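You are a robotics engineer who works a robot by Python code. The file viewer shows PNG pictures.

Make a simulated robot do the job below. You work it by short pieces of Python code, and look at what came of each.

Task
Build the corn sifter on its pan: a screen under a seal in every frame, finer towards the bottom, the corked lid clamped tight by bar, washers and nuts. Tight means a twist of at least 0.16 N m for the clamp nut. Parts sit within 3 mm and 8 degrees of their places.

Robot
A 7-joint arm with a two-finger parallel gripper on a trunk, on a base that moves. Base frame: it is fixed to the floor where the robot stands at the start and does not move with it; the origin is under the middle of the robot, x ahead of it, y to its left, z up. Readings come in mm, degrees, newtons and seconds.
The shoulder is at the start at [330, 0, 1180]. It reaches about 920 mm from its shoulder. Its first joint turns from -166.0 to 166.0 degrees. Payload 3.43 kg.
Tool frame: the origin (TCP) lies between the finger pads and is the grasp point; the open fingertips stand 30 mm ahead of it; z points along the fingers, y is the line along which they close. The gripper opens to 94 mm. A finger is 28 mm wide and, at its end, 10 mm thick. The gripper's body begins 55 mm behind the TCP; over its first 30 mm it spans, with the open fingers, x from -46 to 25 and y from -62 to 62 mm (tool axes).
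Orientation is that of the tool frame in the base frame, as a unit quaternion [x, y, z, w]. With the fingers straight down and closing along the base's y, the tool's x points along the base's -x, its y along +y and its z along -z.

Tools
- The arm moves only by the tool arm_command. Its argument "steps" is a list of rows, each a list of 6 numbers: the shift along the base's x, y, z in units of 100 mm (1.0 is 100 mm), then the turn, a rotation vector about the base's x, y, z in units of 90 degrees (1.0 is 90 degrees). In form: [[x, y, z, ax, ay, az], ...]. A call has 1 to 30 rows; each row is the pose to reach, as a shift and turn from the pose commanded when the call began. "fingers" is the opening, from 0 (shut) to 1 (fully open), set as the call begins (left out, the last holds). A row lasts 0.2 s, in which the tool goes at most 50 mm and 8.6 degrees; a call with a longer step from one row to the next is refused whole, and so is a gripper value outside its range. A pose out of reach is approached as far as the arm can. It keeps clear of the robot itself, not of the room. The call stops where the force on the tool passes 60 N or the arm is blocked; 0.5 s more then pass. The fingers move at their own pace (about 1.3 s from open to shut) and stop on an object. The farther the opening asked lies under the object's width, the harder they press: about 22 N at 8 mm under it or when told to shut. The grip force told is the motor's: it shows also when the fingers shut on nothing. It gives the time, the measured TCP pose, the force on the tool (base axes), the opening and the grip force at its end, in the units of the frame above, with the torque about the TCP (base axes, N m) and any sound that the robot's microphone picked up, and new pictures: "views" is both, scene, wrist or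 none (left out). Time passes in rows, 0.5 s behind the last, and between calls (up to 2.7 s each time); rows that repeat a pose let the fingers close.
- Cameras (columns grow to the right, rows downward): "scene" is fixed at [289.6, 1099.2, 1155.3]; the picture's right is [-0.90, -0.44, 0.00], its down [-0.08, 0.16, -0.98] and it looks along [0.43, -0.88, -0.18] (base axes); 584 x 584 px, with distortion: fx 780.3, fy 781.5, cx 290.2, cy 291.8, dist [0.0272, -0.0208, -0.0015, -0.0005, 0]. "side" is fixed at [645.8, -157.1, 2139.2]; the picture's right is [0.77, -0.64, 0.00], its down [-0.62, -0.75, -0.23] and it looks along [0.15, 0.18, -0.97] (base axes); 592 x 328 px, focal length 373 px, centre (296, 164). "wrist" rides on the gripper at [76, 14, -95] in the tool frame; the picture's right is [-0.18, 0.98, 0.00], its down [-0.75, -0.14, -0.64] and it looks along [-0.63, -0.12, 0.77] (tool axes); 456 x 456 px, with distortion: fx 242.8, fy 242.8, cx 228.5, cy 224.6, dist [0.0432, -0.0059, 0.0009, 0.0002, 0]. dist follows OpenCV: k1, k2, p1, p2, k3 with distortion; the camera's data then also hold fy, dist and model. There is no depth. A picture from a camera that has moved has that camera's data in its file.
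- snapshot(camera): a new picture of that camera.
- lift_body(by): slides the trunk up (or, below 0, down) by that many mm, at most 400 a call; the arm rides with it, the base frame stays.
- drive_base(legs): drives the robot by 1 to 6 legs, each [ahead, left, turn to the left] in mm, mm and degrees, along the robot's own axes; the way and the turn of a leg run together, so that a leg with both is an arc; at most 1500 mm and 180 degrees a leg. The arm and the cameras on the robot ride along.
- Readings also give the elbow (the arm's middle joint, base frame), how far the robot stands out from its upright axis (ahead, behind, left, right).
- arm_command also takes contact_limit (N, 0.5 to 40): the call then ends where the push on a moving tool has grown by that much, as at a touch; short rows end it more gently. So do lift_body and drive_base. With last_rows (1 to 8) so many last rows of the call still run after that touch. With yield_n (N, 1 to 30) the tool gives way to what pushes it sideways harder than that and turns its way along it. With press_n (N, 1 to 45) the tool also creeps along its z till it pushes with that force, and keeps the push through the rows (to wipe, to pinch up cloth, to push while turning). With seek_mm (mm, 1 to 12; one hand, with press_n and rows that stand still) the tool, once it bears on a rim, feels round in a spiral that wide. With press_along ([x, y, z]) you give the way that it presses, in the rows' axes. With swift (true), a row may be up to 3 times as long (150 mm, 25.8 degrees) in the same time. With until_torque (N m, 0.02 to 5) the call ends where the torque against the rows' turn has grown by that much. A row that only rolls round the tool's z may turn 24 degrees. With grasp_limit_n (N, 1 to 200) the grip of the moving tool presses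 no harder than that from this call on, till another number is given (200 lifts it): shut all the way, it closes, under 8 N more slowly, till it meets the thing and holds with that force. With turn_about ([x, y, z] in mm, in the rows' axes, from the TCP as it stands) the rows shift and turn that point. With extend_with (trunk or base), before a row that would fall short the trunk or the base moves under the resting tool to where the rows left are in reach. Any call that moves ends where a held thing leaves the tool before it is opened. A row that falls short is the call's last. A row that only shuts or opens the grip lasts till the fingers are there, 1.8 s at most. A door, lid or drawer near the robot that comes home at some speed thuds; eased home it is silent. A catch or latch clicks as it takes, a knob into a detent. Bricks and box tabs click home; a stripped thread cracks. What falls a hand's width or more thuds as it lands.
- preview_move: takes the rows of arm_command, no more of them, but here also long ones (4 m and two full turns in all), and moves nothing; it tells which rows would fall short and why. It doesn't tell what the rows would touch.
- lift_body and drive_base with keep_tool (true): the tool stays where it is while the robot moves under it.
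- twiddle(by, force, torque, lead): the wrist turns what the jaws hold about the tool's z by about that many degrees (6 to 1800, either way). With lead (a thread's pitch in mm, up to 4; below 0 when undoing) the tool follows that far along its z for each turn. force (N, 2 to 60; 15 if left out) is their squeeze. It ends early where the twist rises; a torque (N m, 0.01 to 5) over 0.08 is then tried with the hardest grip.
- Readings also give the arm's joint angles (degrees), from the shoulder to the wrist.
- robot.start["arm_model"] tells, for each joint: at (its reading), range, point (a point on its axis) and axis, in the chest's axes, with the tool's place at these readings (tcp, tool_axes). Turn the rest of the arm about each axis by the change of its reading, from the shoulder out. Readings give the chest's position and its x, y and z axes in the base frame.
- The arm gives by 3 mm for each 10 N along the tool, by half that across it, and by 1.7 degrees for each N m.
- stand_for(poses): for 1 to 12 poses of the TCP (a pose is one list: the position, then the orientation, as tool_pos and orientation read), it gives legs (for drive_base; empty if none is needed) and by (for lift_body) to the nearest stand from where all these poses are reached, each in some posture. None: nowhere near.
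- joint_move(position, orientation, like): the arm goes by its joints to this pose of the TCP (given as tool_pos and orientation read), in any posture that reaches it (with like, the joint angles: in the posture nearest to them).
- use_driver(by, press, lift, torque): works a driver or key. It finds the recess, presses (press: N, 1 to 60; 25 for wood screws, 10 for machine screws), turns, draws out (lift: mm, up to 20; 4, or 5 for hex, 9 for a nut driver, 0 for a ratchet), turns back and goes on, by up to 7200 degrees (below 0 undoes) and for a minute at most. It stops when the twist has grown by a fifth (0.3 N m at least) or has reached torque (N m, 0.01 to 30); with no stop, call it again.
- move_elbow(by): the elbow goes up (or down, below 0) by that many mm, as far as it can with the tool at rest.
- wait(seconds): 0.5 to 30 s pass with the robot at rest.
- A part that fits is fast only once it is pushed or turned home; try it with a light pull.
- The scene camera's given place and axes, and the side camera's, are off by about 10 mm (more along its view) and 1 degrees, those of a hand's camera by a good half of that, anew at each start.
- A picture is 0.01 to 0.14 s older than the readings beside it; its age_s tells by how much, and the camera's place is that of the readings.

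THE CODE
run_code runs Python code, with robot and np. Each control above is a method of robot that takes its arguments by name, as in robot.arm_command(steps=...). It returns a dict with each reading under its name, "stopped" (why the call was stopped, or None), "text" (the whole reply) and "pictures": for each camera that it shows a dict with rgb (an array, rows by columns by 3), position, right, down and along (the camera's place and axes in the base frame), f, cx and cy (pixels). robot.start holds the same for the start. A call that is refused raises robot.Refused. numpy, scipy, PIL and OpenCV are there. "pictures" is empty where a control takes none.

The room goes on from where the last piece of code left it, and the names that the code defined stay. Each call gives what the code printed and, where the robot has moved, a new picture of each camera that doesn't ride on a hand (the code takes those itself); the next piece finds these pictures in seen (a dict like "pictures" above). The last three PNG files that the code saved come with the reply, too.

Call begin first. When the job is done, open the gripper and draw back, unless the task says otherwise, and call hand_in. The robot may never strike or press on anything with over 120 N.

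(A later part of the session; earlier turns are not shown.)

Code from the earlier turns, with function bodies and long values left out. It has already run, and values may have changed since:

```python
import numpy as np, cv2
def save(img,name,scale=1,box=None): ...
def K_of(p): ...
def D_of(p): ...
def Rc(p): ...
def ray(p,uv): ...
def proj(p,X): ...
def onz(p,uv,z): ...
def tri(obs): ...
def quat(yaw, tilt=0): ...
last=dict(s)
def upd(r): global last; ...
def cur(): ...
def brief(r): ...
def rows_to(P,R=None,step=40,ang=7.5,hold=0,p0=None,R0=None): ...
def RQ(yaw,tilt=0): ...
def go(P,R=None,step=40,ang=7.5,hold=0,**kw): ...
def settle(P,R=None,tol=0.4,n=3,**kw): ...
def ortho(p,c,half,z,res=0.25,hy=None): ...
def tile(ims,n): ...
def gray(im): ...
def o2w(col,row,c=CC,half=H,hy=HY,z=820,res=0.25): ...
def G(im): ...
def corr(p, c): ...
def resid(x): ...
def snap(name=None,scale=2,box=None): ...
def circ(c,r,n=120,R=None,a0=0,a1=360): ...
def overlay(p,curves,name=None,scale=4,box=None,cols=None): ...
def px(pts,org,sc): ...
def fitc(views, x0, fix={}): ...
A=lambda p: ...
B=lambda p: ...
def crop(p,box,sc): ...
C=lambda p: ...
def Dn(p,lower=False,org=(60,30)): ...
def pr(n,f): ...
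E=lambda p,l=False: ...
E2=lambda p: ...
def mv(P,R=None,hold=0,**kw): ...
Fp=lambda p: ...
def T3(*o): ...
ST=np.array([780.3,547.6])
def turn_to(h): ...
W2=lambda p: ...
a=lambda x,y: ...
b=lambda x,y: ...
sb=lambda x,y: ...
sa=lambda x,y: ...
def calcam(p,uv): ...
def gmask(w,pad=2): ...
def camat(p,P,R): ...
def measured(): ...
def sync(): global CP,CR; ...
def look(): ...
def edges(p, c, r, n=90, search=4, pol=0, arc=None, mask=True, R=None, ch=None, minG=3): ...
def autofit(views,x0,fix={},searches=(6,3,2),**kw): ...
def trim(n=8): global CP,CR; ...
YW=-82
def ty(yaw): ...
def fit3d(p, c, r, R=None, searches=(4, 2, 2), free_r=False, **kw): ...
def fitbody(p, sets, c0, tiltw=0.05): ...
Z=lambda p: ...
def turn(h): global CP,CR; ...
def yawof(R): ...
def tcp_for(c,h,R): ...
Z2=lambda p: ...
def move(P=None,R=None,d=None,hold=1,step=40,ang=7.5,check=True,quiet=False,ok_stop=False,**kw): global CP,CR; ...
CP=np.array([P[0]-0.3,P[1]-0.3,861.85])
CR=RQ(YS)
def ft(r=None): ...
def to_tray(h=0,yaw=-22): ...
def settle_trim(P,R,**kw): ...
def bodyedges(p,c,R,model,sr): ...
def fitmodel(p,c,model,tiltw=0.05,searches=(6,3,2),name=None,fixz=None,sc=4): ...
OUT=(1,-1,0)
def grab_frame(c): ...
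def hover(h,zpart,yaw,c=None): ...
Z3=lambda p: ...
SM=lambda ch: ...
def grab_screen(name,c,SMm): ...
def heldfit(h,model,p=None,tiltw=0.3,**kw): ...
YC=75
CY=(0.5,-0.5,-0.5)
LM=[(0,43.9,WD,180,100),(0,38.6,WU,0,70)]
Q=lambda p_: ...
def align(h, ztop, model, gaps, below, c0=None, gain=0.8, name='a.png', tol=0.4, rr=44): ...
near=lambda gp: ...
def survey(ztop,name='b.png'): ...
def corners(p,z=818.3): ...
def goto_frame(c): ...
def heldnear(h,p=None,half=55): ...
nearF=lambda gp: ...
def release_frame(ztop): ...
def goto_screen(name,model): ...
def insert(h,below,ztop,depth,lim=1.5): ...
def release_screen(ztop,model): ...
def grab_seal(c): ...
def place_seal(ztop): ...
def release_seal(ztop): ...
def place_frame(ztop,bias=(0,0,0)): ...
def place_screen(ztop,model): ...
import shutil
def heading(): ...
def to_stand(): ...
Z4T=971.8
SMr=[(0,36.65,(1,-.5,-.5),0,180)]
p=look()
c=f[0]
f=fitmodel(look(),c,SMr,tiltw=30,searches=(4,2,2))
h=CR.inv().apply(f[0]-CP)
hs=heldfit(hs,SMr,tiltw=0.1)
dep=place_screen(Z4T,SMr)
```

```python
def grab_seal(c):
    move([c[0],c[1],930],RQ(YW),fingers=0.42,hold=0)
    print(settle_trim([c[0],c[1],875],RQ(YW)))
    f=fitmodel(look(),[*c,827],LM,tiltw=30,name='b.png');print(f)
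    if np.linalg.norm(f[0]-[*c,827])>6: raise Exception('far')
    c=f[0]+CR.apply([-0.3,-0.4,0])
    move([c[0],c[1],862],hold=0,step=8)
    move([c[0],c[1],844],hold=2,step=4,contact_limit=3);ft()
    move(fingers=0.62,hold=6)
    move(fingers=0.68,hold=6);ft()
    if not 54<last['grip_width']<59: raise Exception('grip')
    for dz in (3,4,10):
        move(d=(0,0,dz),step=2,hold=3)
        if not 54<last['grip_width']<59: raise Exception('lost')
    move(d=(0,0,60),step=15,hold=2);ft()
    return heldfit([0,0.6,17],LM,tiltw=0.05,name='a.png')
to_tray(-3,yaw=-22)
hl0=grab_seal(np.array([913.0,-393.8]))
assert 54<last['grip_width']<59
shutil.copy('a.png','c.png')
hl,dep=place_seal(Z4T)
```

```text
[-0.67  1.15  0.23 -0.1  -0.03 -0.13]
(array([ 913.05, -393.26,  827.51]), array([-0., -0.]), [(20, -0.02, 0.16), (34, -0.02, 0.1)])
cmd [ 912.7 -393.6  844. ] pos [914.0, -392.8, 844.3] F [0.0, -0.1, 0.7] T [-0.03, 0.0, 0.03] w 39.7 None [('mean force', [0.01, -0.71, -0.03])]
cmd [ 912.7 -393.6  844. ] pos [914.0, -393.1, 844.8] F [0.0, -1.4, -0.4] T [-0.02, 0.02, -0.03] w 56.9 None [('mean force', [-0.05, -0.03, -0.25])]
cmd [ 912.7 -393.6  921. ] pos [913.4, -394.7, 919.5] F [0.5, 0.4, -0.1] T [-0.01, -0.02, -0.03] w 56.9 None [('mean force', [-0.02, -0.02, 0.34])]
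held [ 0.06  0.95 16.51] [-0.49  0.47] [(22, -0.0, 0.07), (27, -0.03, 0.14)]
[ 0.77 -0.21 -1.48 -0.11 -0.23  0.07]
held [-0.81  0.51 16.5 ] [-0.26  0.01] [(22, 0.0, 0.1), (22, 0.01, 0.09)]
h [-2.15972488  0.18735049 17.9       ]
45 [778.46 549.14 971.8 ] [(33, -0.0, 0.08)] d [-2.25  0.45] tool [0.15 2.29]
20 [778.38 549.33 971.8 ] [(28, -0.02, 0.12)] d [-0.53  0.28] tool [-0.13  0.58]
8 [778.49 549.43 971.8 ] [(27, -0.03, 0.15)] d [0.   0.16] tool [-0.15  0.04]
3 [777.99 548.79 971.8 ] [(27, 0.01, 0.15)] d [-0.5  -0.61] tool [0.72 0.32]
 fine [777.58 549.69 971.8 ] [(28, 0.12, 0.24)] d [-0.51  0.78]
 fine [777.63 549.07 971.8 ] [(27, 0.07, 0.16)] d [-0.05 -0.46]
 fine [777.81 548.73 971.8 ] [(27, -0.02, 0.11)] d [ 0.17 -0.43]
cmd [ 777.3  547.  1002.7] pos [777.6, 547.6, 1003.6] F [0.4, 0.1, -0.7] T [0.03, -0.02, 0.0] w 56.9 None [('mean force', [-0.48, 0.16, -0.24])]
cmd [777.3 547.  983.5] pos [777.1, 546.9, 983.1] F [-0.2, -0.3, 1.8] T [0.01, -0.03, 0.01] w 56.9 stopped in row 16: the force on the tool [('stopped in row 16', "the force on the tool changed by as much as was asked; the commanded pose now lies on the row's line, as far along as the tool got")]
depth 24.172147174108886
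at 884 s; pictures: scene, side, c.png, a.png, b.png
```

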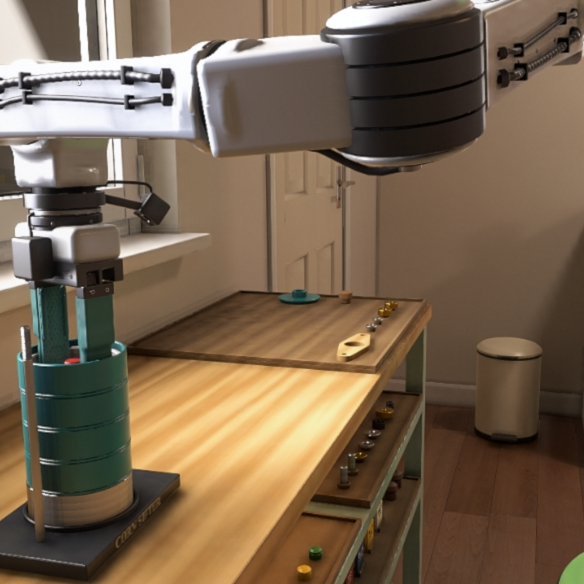

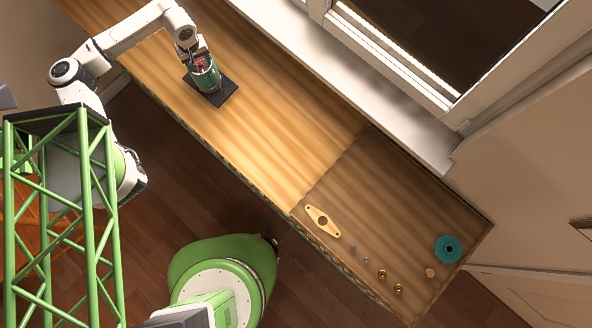

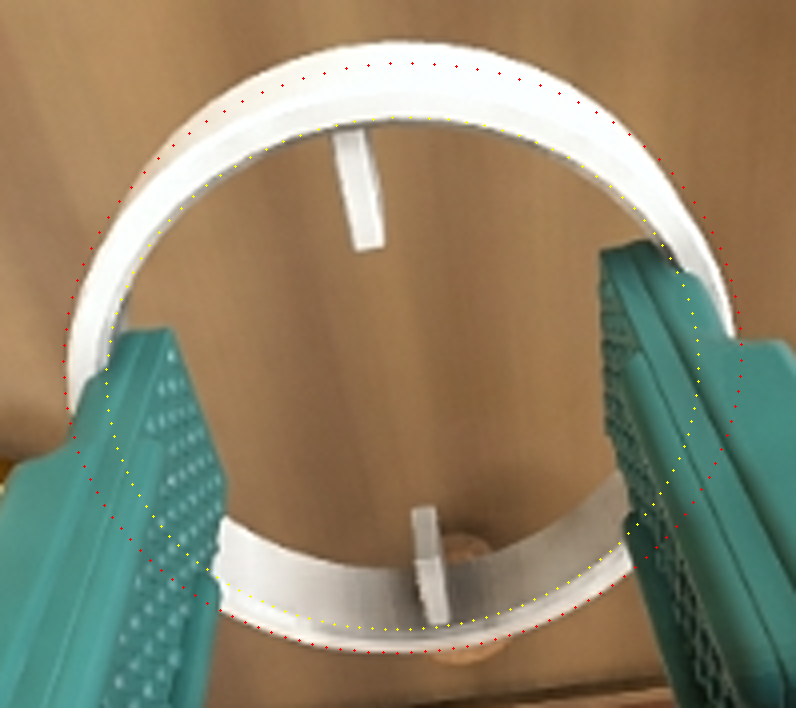

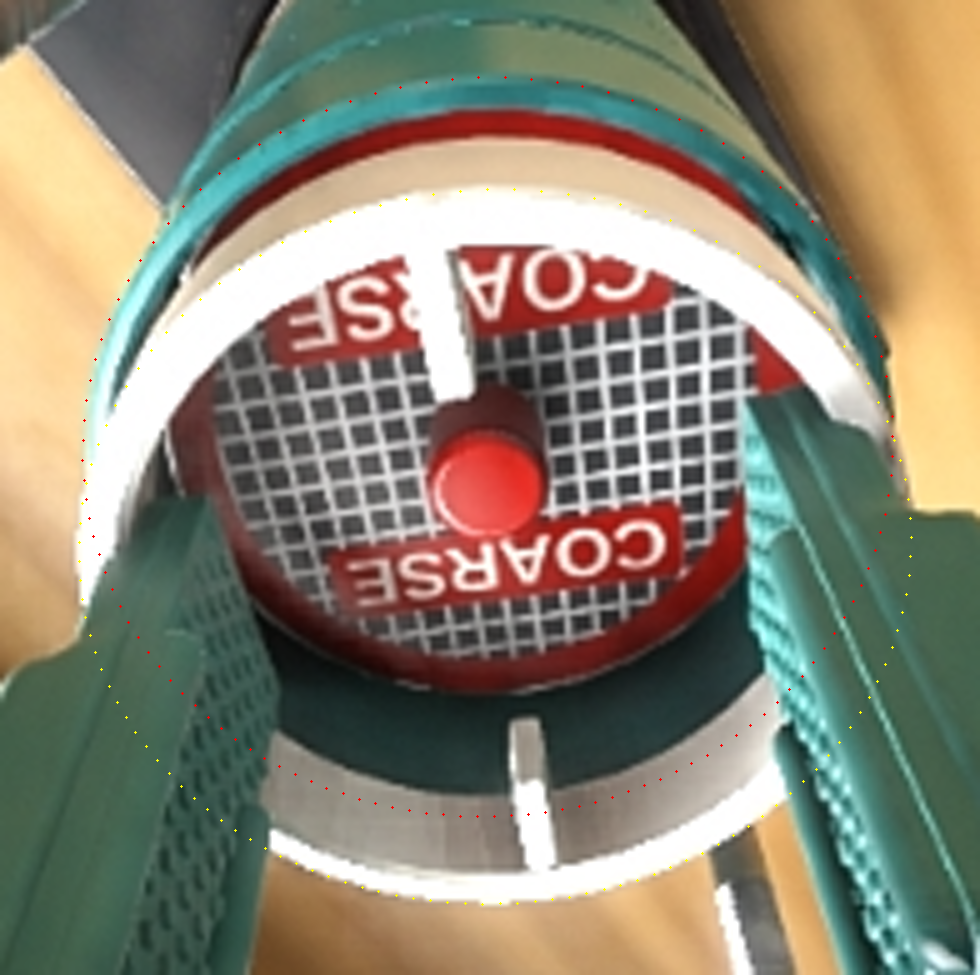

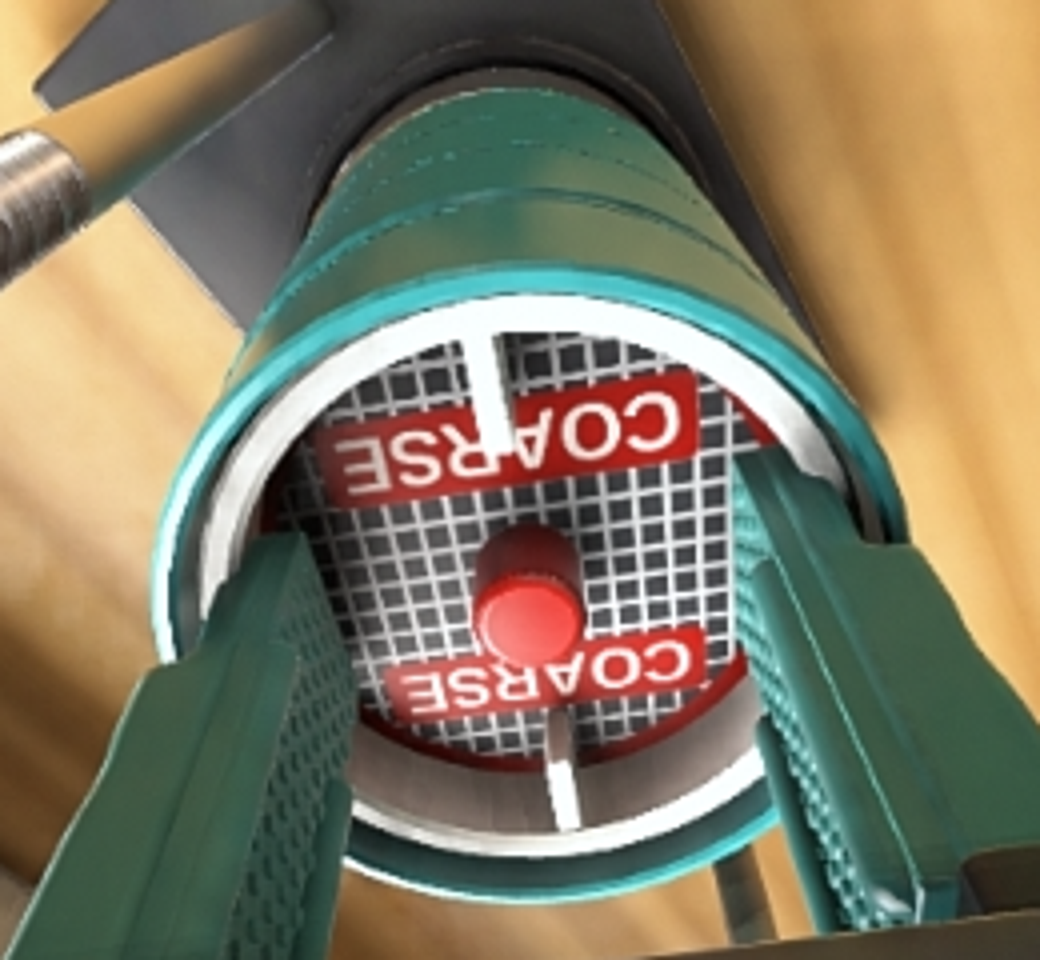

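```python
release_seal(Z4T)
to_tray(-10,yaw=40)
c=np.array([1036.5,-487.7])
move([c[0],c[1],930],RQ(8),fingers=0.6,hold=0)
print(settle_trim([c[0],c[1],885],RQ(8)))
p=look()
DM=[(0,48,OUT,180,100),(-2,48,OUT,0,70)]
f=fitmodel(p,[*c,817],DM,tiltw=30,name='b.png',sc=5);print(f)
overlay(p,[circ(f[0],48),circ(f[0]+[0,0,14],16.5,40),circ(f[0]+[0,0,14],12,40)],'a.png',6)
```

```text
cmd [777.3 547.  982. ] pos [776.9, 547.0, 983.1] F [-0.4, -1.0, 3.7] T [0.0, -0.04, 0.03] w 56.9 None [('mean force', [0.33, -0.04, 3.22])]
cmd [777.3 547.  983.5] pos [776.7, 547.8, 982.9] F [-0.1, -0.3, 0.2] T [0.01, 0.0, 0.03] w 41.7 None [('mean force', [-0.12, -0.14, 0.17])]
survey (array([778.32, 549.26, 971.8 ]), array([-0.,  0.]), [(85, -0.17, 0.17)]) [[ 768.5  614.9 1010.3    3.1]
 [ 792.3  480.4 1010.3    3. ]] offset from rod middle [-2.07  1.6 ]
(-1, -1) [737.1 443.4 818.3] [-0.8 -1.4]
(-1, 1) [854.7 465.1 818.3] [-0. -0.]
(1, 1) [819.7 649.7 818.3] [-3.  -0.6]
plate middle [778.4  546.57]
off by [ 4.   0.1 -2.2]
off by [-3.9 -0.3  1. ]
[ 2.73  0.45 -1.62 -0.09 -0.01 -0.09]
(array([1036.46, -486.8 ,  816.05]), array([-0.,  0.]), [(28, -0.02, 0.06), (35, -0.0, 0.12)])
at 907 s; pictures: scene, side, c.png, b.png, a.png
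```

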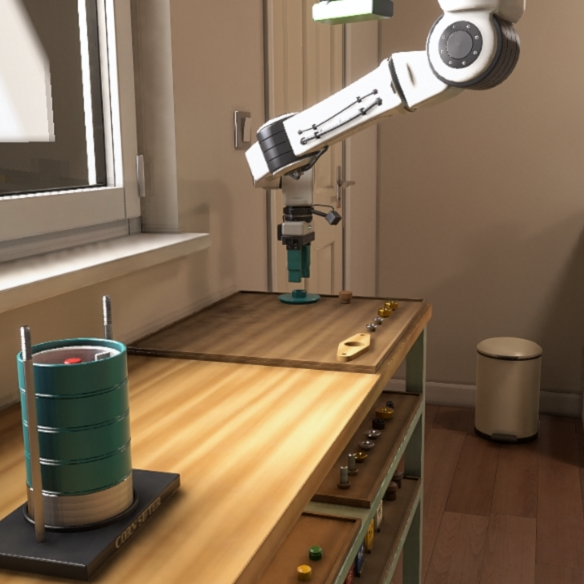

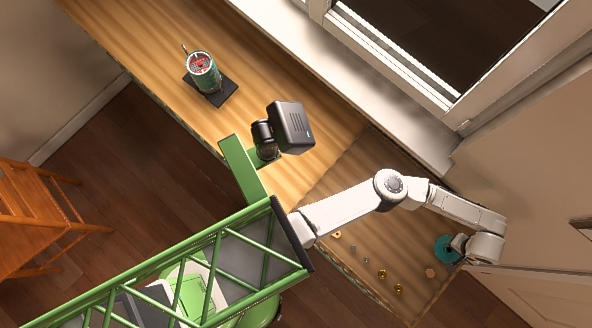

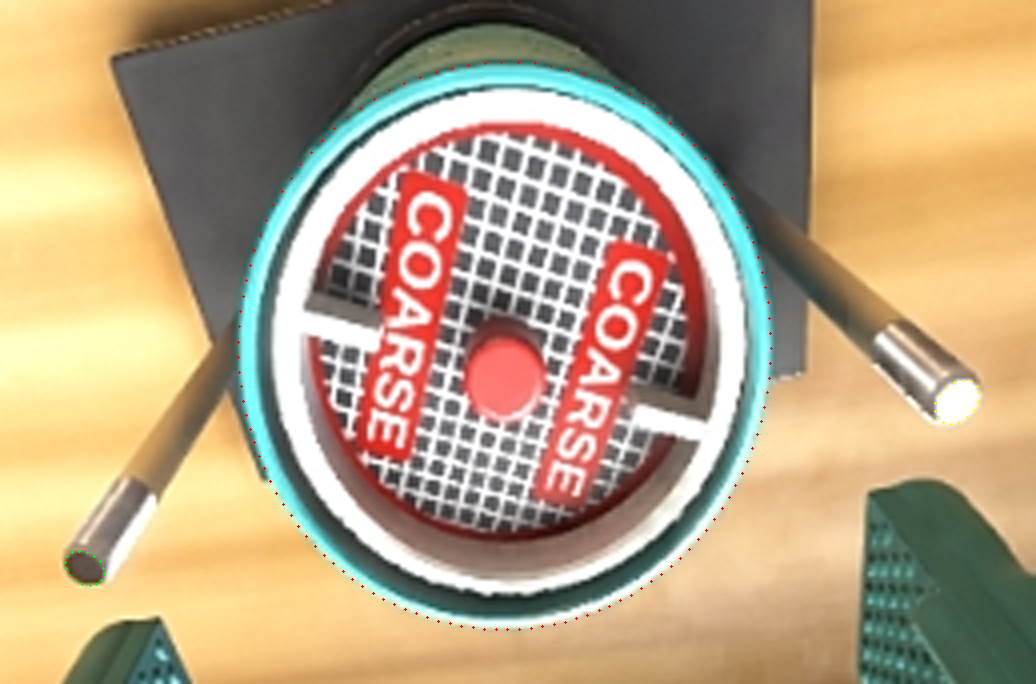

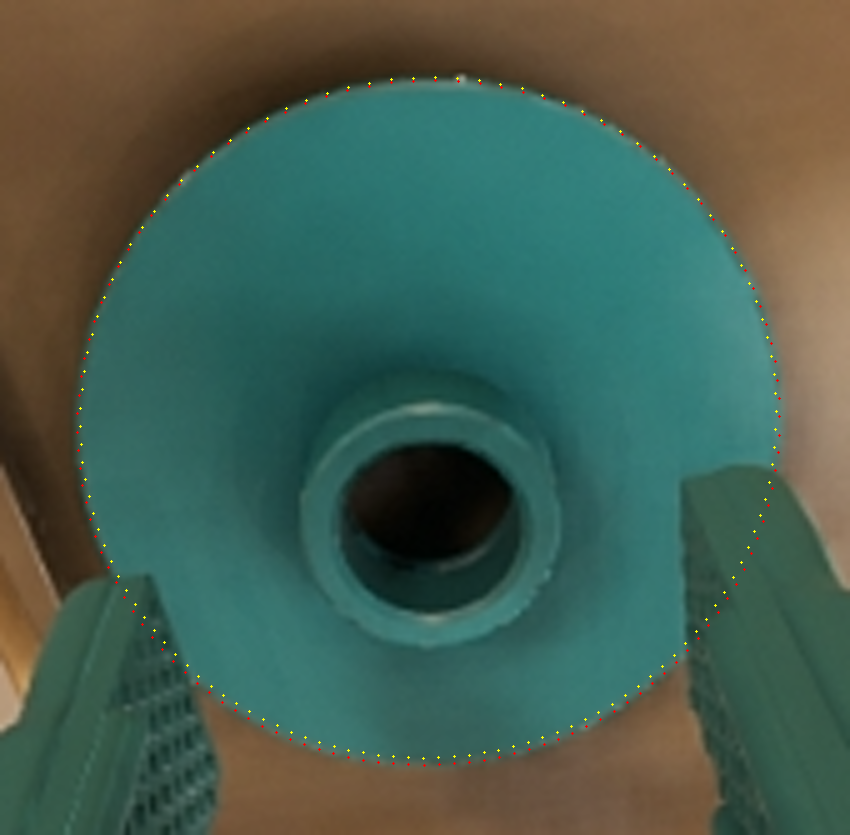

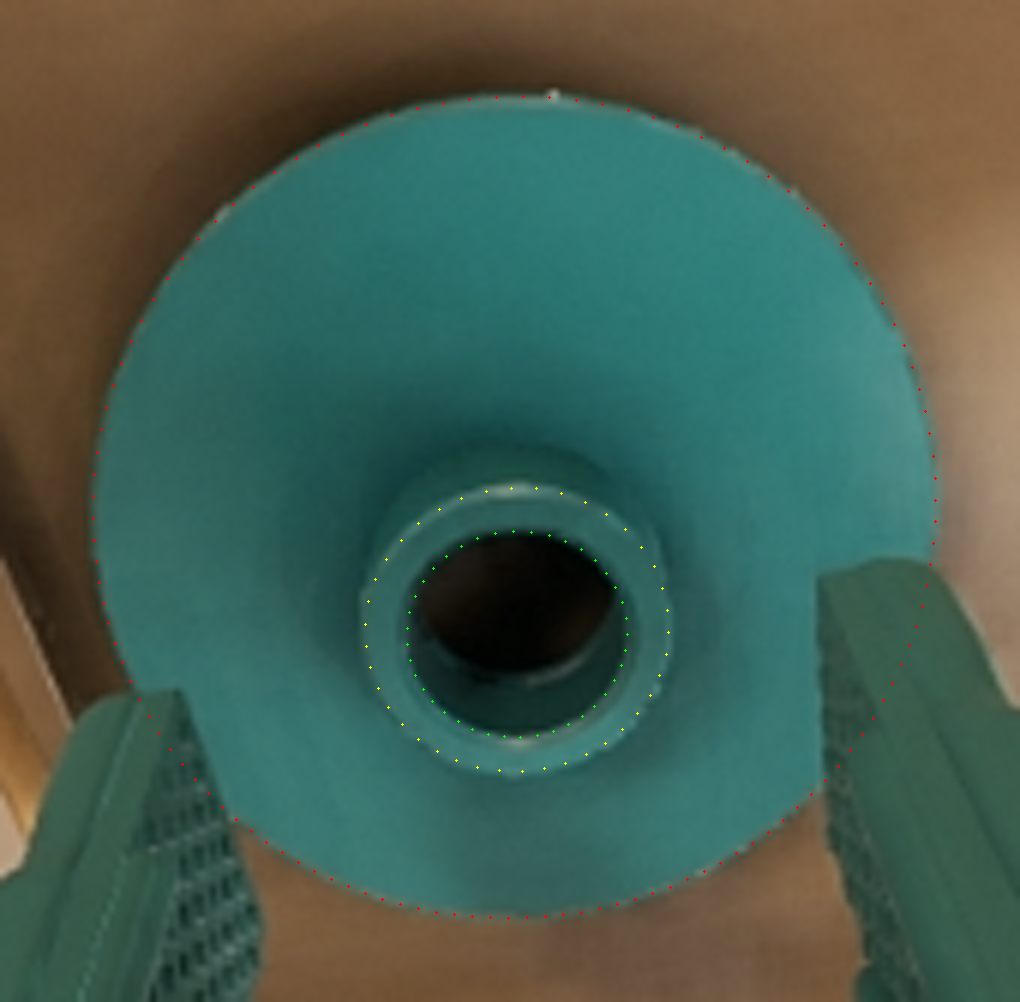

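```python
def lift_checked(wmin,wmax,total=70):
    for dz in (2,3,5,10):
        move(d=(0,0,dz),step=2,hold=2)
        if not wmin<last['grip_width']<wmax: ft();raise Exception('lost')
    move(d=(0,0,total-20),step=12,hold=2);ft()
    if not wmin<last['grip_width']<wmax: raise Exception('lost')
c=f[0]
move([c[0],c[1],849.5],hold=2,contact_limit=3,step=6);ft()
f=fitmodel(look(),c,DM,tiltw=30,searches=(4,2,2));print('down',f,CR.inv().apply(f[0]-CP))
move([f[0][0],f[0][1],CP[2]],hold=1)
move(fingers=0,hold=8);ft()
h=CR.inv().apply(f[0]-CP)
lift_checked(30,36)
move([950,-380,960],hold=2)
hd=heldfit(h,DM,tiltw=0.1,name='a.png');hd=heldfit(h,DM,tiltw=30)
```

```text
cmd [1036.5 -486.8  849.5] pos [1034.5, -487.6, 851.5] F [0.8, -0.3, 0.5] T [-0.02, -0.02, -0.02] w 55.9 None [('mean force', [0.09, -0.15, 0.07])]
down (array([1037.52, -486.  ,  816.06]), array([0., 0.]), [(22, -0.01, 0.05), (35, -0.02, 0.12)]) [-1.16102263  0.64469097 33.44      ]
off by [-3.3 -0.8  2.2]
cmd [1037.5 -486.   849.5] pos [1034.2, -486.8, 851.7] F [1.0, 0.7, -0.5] T [0.02, 0.0, 0.04] w 33.2 None [('mean force', [0.0, -0.03, 0.01])]
STOP stopped in row 4: the held thing left the tool; the commanded pose is now the measured one
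pos [1036.2, -486.5, 865.5] q [-0.069, 0.998, -0.001, 0.0] F [0.2, -0.6, -0.2] T [0.01, 0.03, 0.01] w 0.1 17.8 stop stopped in row 4: the held thing left the tool; the commanded pose is now the measured one J [-5.1, 67.0, 87.1, 52.9, -69.8, -78.5, -69.0] elb [907.3, -191.3, 1146.6] {}
Traceback (most recent call last):
  File "code88", line 14, in <module>
    lift_checked(30,36)
    ~~~~~~~~~~~~^^^^^^^
  File "code88", line 4, in lift_checked
    move(d=(0,0,dz),step=2,hold=2)
    ~~~~^^^^^^^^^^^^^^^^^^^^^^^^^^
  File "code38", line 18, in move
    if not ok_stop: print('STOP',r['stopped']);brief(r);raise Exception('stopped')
                                                        ^^^^^^^^^^^^^^^^^^^^^^^^^^
Exception: stopped
at 916 s; pictures: scene, side
```

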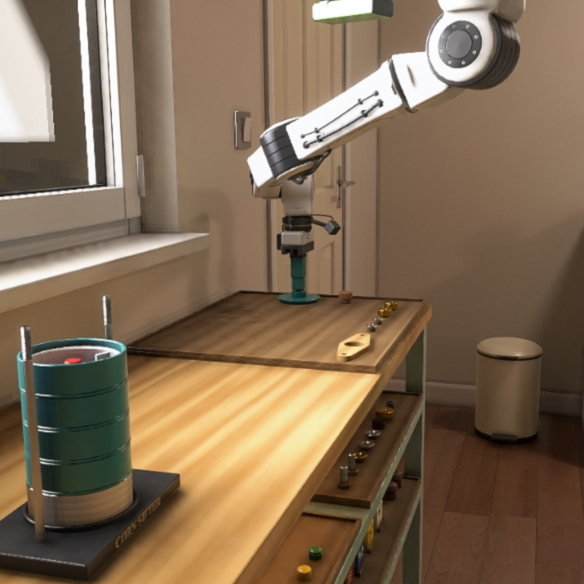

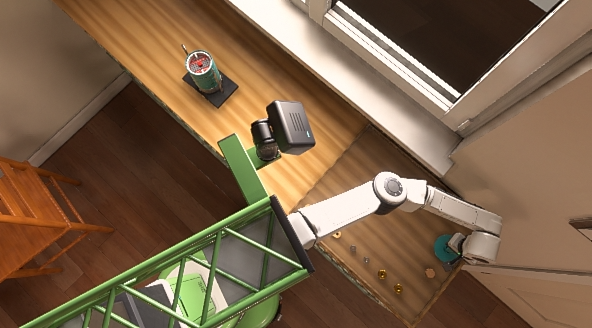

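```python
move(fingers=0.6,hold=6)
move(d=(0,0,15),hold=2)
p=look();f=fitmodel(p,[1036.5,-486.8,816],DM,tiltw=0.1,searches=(8,4,2),name='b.png');print(f)
c=f[0]
move([c[0],c[1],848.5],hold=2,contact_limit=3,step=4);ft()
f=fitmodel(look(),c,DM,tiltw=30,searches=(4,2,2));print('down',f,CR.inv().apply(f[0]-CP))
move([f[0][0],f[0][1],CP[2]],hold=1)
move(fingers=0,hold=9);ft();print(last['grip_force'])
h=CR.inv().apply(f[0]-CP)
for dz in (2,2,2):
    move(d=(0,0,dz),step=1,hold=3);ft();print(last['grip_force'])
    hd=heldfit(h,DM,tiltw=0.1,name='a.png')
```

```text
(array([1036.6 , -487.23,  818.68]), array([0.1 , 1.15]), [(26, -0.05, 0.13), (35, -0.0, 0.05)])
cmd [1036.6 -487.2  848.5] pos [1035.0, -486.4, 848.0] F [-0.8, 0.0, 0.5] T [0.01, -0.02, 0.02] w 56.5 None [('mean force', [-0.33, 0.02, 0.03])]
down (array([1036.17, -487.09,  818.07]), array([-0.,  0.]), [(23, -0.01, 0.05), (35, -0.01, 0.13)]) [ 0.39176426  0.25156305 30.4297985 ]
cmd [1036.2 -487.1  848.5] pos [1033.8, -487.4, 848.4] F [0.0, -0.3, 0.4] T [-0.02, 0.0, 0.02] w 33.2 None [('mean force', [-0.1, 0.09, 0.07])]
22.3
cmd [1036.2 -487.1  850.5] pos [1035.7, -485.2, 850.3] F [-0.2, 0.4, -1.6] T [0.01, 0.0, -0.05] w 33.2 None [('mean force', [0.13, 0.42, -0.51])]
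22.0
held [ 0.46  0.4  29.65] [0.1  0.86] [(19, -0.04, 0.08), (35, -0.01, 0.06)]
cmd [1036.2 -487.1  852.5] pos [1037.1, -486.4, 852.3] F [0.2, -0.7, -0.7] T [0.01, 0.0, 0.0] w 33.2 None [('mean force', [0.12, -0.14, -0.55])]
22.5
held [ 0.46  0.39 29.63] [0.08 0.88] [(19, -0.02, 0.08), (35, -0.0, 0.06)]
cmd [1036.2 -487.1  854.5] pos [1035.8, -485.7, 854.5] F [-0.6, 0.6, -1.5] T [0.02, 0.01, -0.02] w 33.2 None [('mean force', [0.04, 0.28, -1.12])]
22.1
held [ 0.46  0.4  29.65] [0.1  0.86] [(19, -0.03, 0.08), (35, -0.01, 0.07)]
at 928 s; pictures: scene, side, b.png, a.png
```

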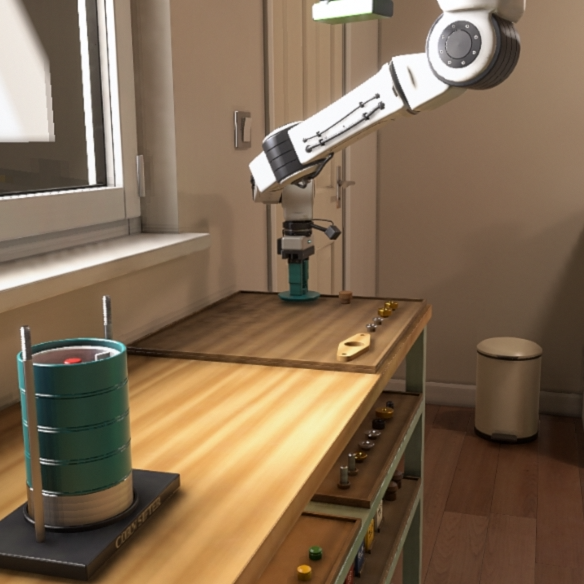

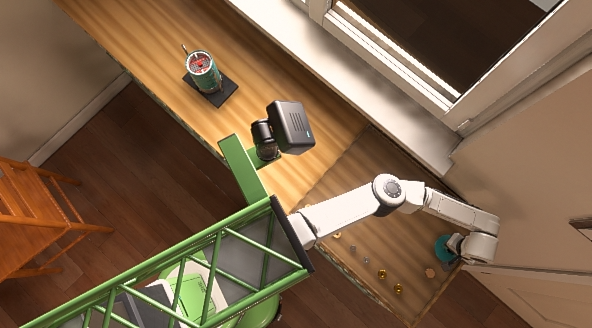

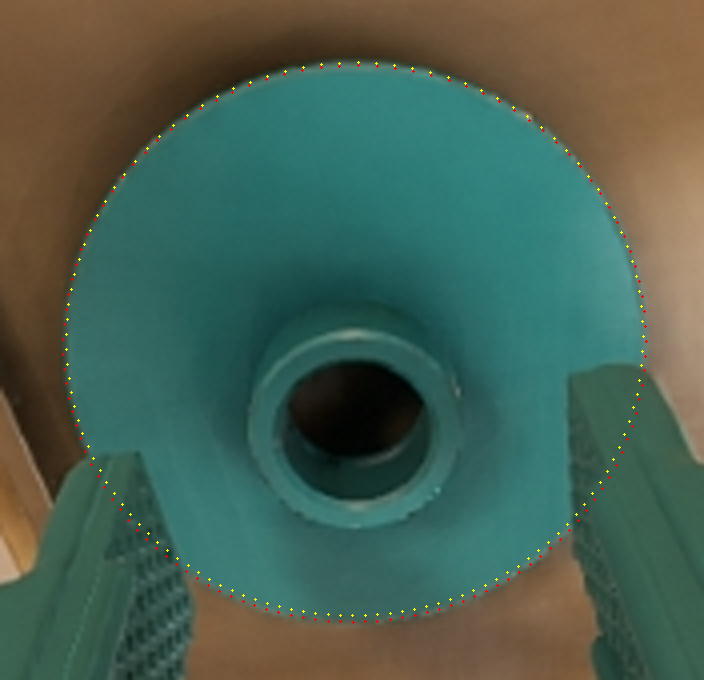

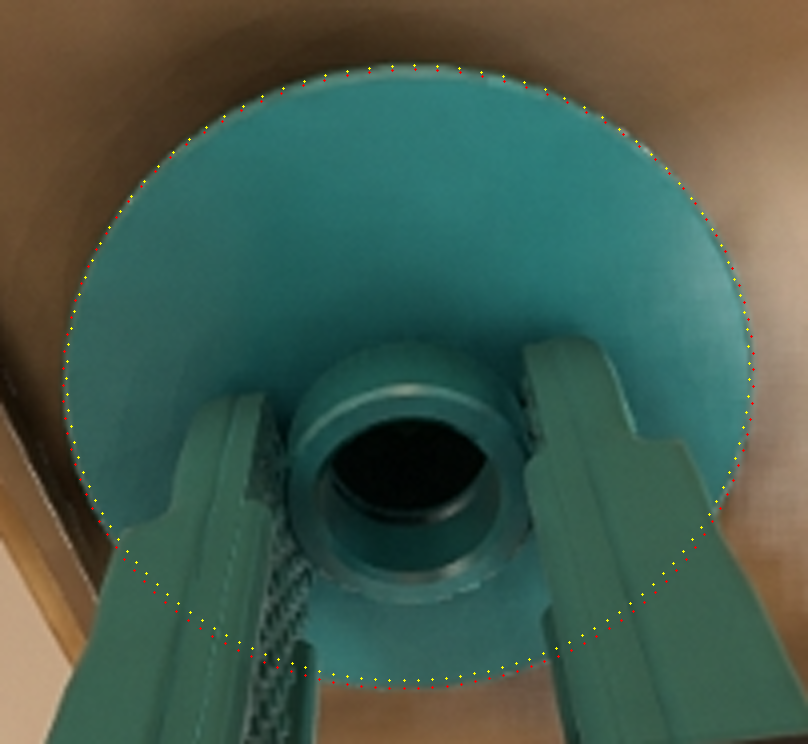

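```python
import inspect
for dz in (5,10,20,40):
    move(d=(0,0,dz),step=4 if dz<20 else 10,hold=2);ft()
    assert 31<last['grip_width']<35
p=look();hd2=heldfit(hd,DM,p=p,name='a.png');save(p['rgb'],'b.png',2)
```

```text
cmd [1036.2 -487.1  859.5] pos [1035.6, -487.2, 860.7] F [-0.4, 0.4, -1.1] T [0.0, -0.04, 0.04] w 33.2 None [('mean force', [-0.16, 0.33, -0.76])]
cmd [1036.2 -487.1  869.5] pos [1036.0, -487.6, 869.2] F [-0.5, -0.3, -1.2] T [0.01, 0.01, 0.02] w 33.2 None [('mean force', [-0.41, 0.24, -1.15])]
cmd [1036.2 -487.1  889.5] pos [1037.0, -486.7, 889.6] F [-0.6, 0.3, -0.8] T [-0.01, -0.02, 0.01] w 33.2 None [('mean force', [-0.01, 0.37, -0.86])]
cmd [1036.2 -487.1  929.5] pos [1037.0, -484.7, 928.7] F [0.4, -0.7, -1.0] T [-0.01, 0.0, -0.01] w 33.2 None [('mean force', [-0.09, -0.25, -0.45])]
held [ 0.46  0.38 29.85] [0.2  0.65] [(19, -0.04, 0.06), (35, 0.01, 0.07)]
at 932 s; pictures: scene, side, a.png, b.png
```

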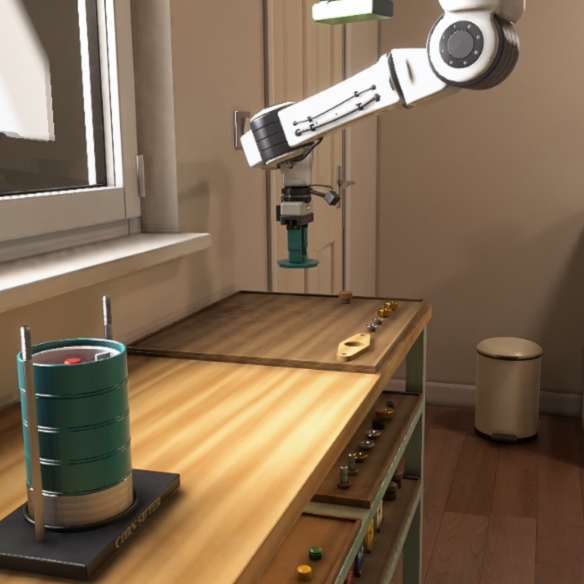

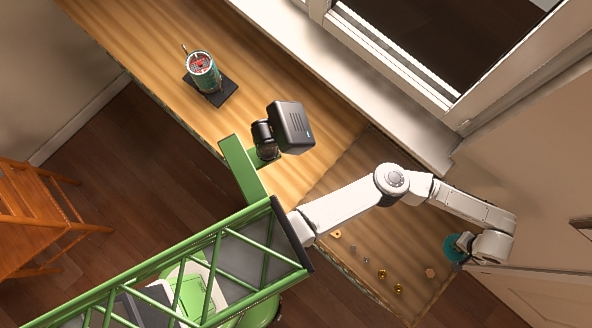

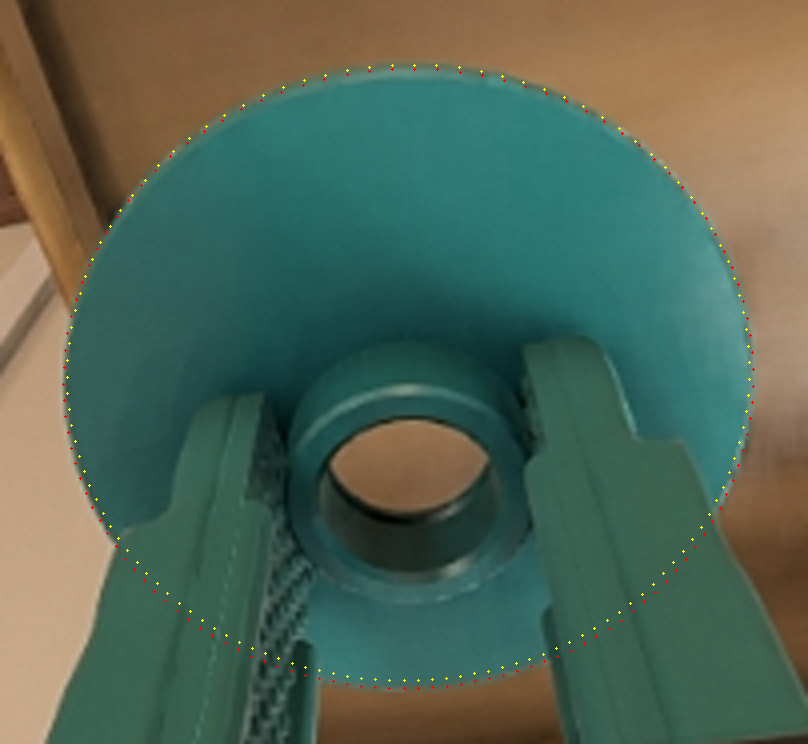

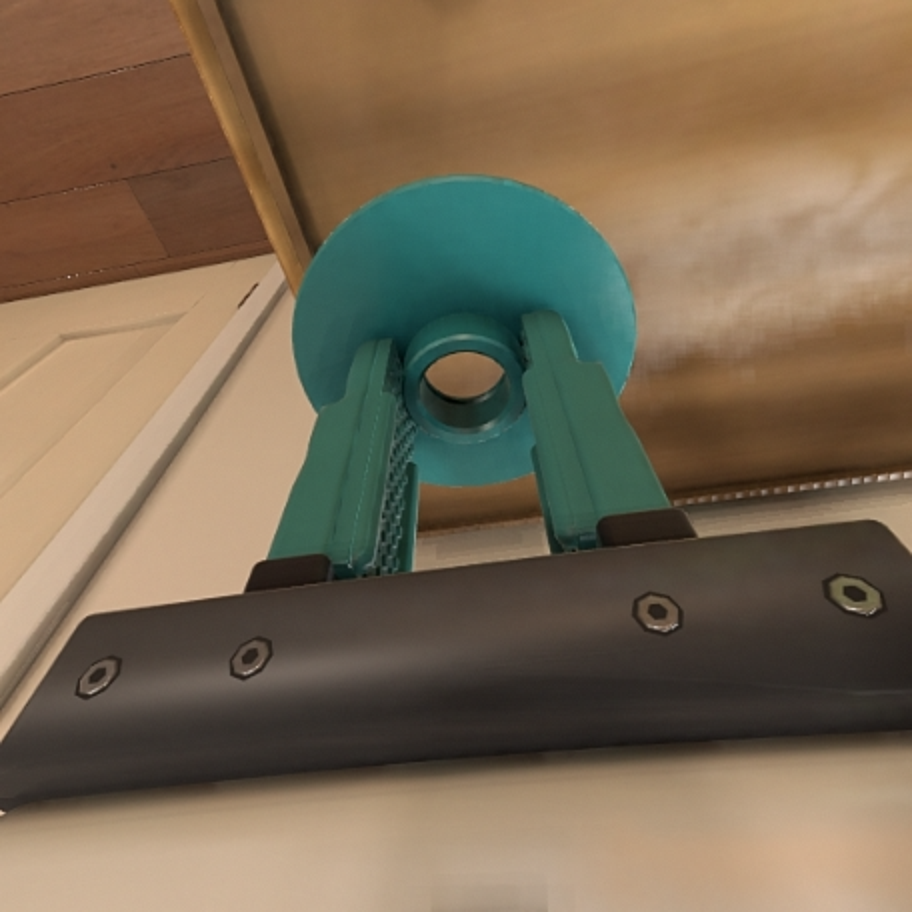

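```python
to_stand();ft()
hd=heldfit(hd,DM)
assert 31<last['grip_width']<35
print(hover(hd,Z4T+8+48,YC));ft()
p=look();save(p['rgb'],'b.png',2)
```

```text
cmd [ 684.1  478.6 1099.6] pos [683.7, 478.7, 1100.0] F [0.5, -0.1, -0.8] T [-0.01, -0.03, 0.03] w 33.2 None []
held [ 0.32 -0.23 28.79] [-2.1   1.02] [(18, -0.05, 0.14), (35, -0.0, 0.09)]
[ 0.29  0.33  0.15  0.23 -0.11  0.21]
cmd [ 780.2  548.  1056.6] pos [778.6, 546.3, 1056.1] F [-0.2, -0.7, -0.7] T [-0.01, 0.01, 0.0] w 33.2 None [('mean force', [0.29, -0.13, -1.08])]
at 943 s; pictures: scene, side, b.png
```

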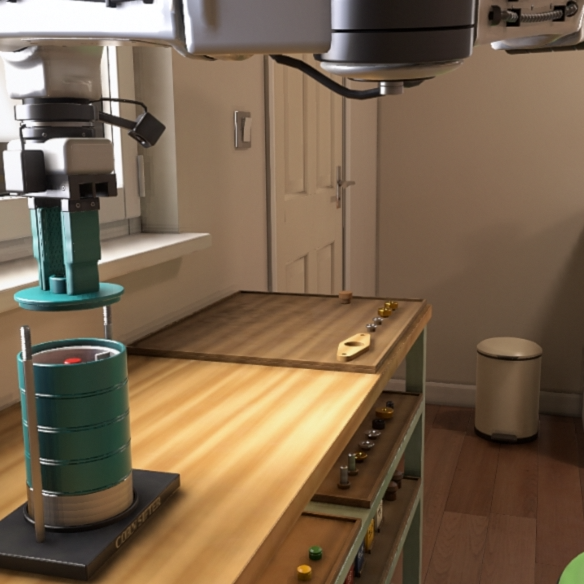

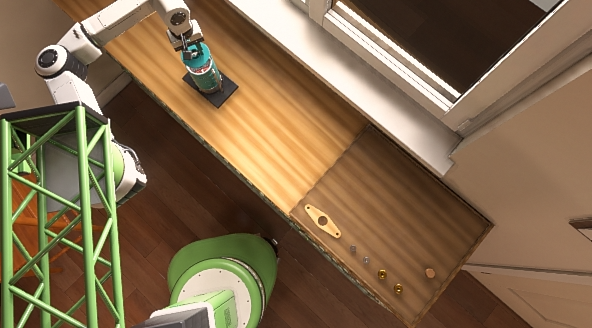

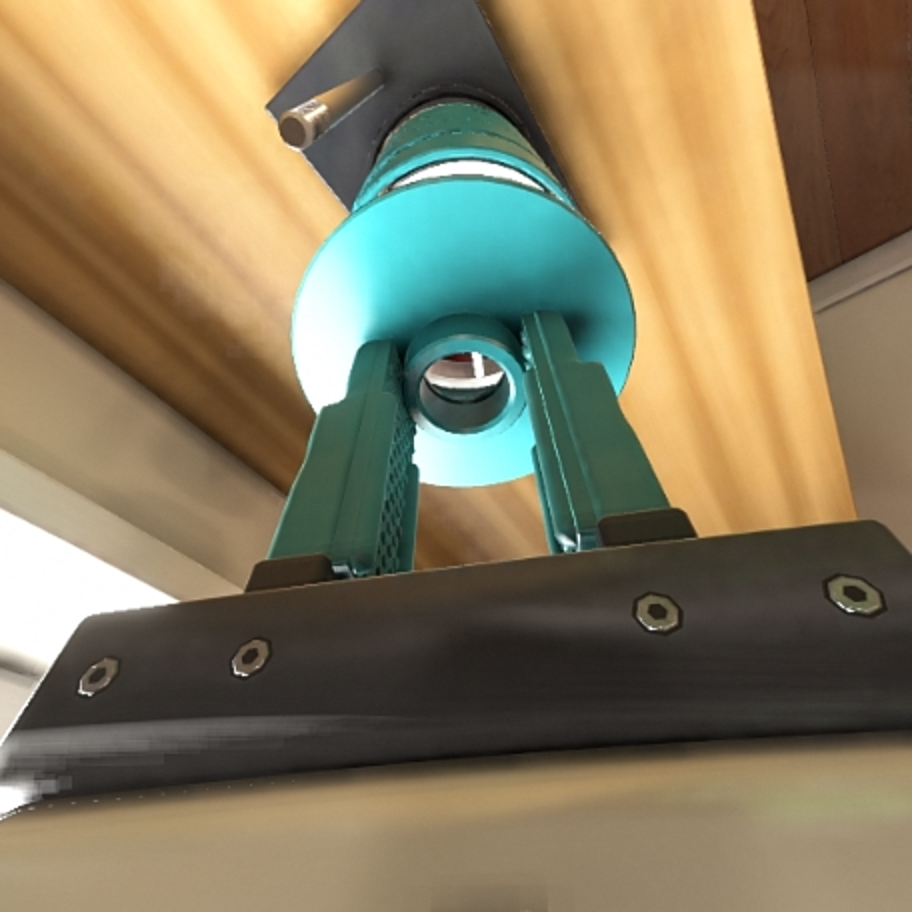

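```python
h1=heldfit(hd,DM,p=p,name='a.png')
h2=heldfit(hd,DM,p=p,tiltw=30)
f=fitmodel(p,[*ST,Z4T],[(0,48,CY,0,45)],tiltw=30,fixz=Z4T,searches=(6,3,2));print(f)
overlay(p,[circ(f[0],48),circ(f[0],45)],'b.png',6,(150,40,310,130))
save(seen['scene']['rgb'],'c.png',6,(0,250,160,400))
```

```text
held [ 0.06 -0.08 28.93] [-1.81  0.5 ] [(19, -0.1, 0.23), (35, 0.12, 0.19)]
held [-0.13 -0.35 30.46] [-0.  0.] [(19, 0.02, 0.19), (34, 0.03, 0.35)]
(array([779.88, 550.5 , 971.8 ]), array([-0.,  0.]), [(23, 0.02, 0.05)])
at 943 s; pictures: a.png, b.png, c.png
```

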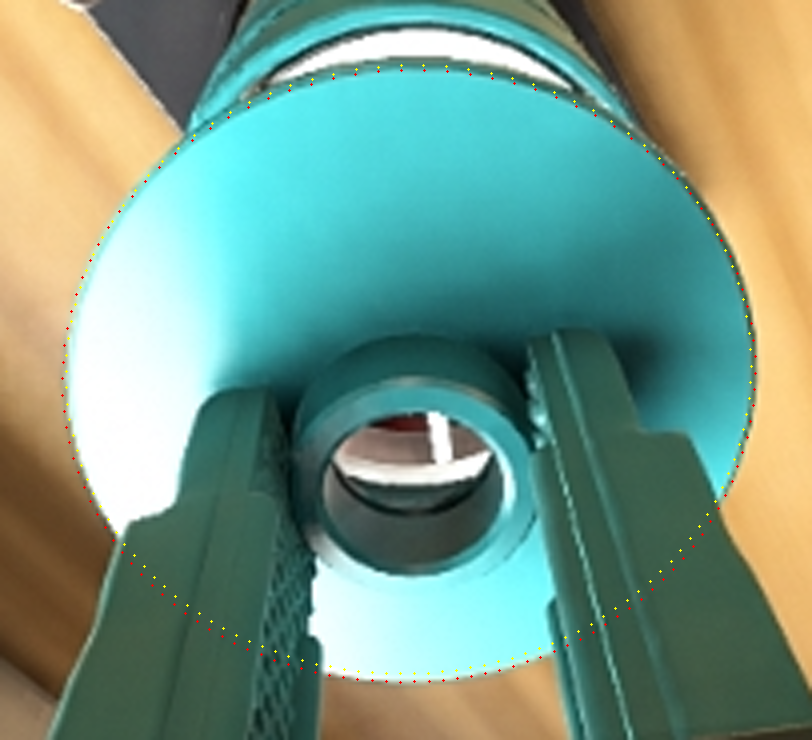

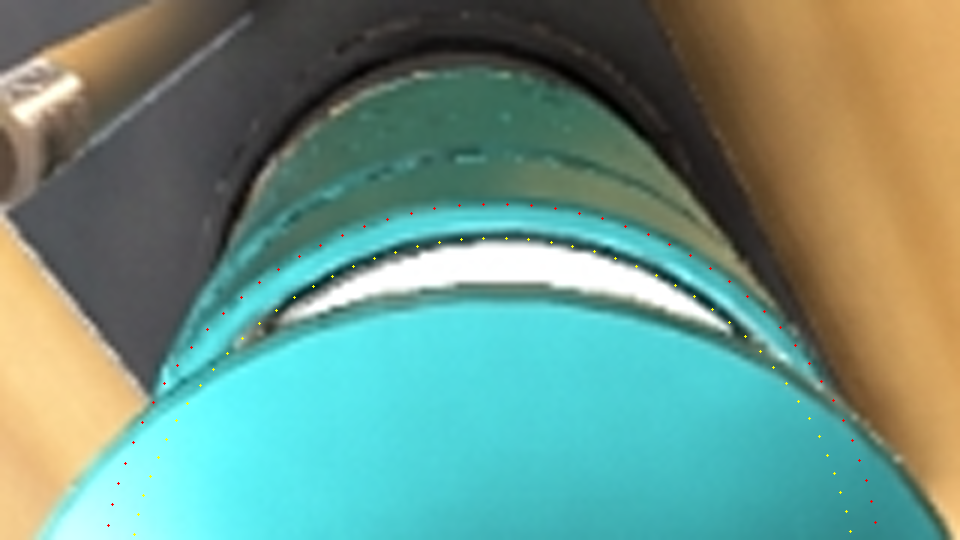

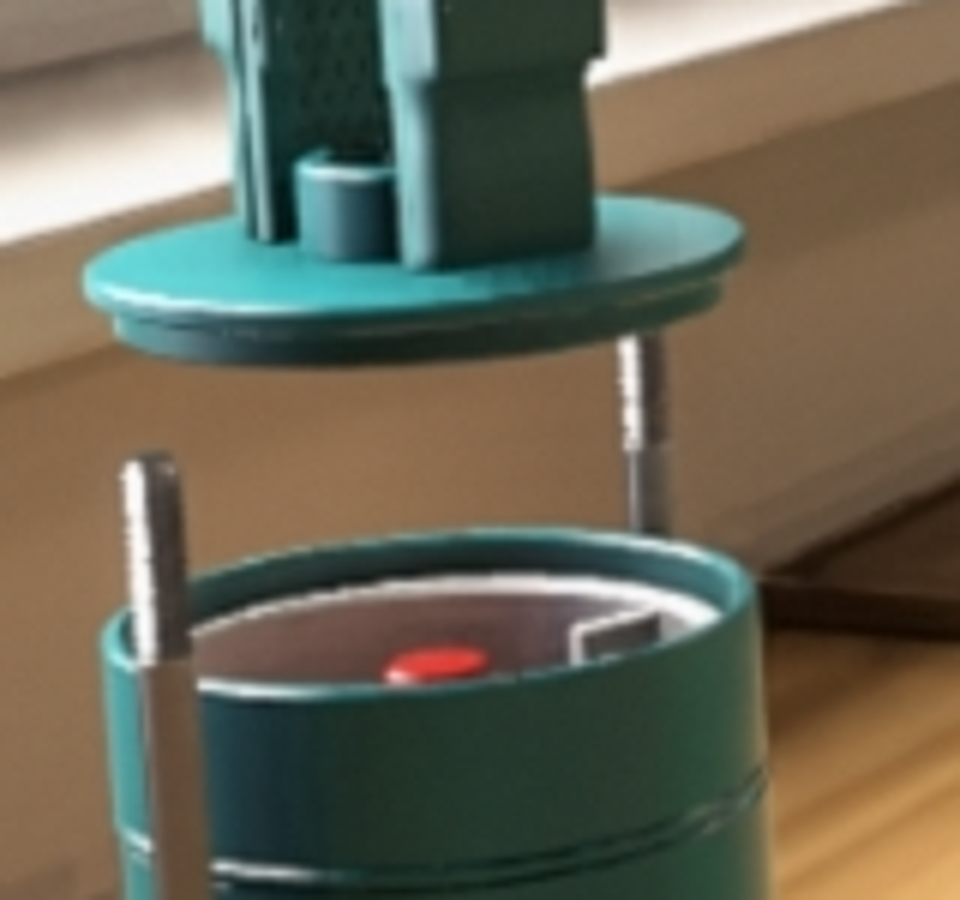

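```python
hd=np.array([0.35,0.25,30.2])
c,d=align(hd,Z4T,lambda gp:[(0,48,CY,0,45 if gp>25 else 38)],(44,32,20,12),8,c0=f[0][:2],rr=48)
ft()
p=look();overlay(p,[circ(c,48),circ(CP+CR.apply(hd),48)],'b.png',6,(150,40,310,130))
s=robot.snapshot(camera='scene')['pictures']['scene'];save(s['rgb'],'c.png',6,(0,280,160,400))
```

```text
44 [779.24 551.26 971.8 ] [(23, 0.0, 0.09)] d [-0.59  3.57] tool [-3.29  1.49]
32 [778.48 550.65 971.8 ] [(21, 0.04, 0.11)] d [-0.88  0.1 ] tool [0.13 0.87]
20 [778.75 549.73 971.8 ] [(19, -0.03, 0.1)] d [ 0.09 -0.9 ] tool [ 0.84 -0.32]
12 [778.82 549.71 971.8 ] [(15, -0.01, 0.11)] d [ 0.09 -0.2 ] tool [ 0.17 -0.14]
cmd [ 779.1  550.2 1022. ] pos [778.0, 549.6, 1021.7] F [-1.3, -0.2, -0.7] T [0.03, -0.05, 0.04] w 33.2 None [('mean force', [0.03, -0.19, -0.71])]
at 947 s; pictures: scene, side, a.png, b.png, c.png
```

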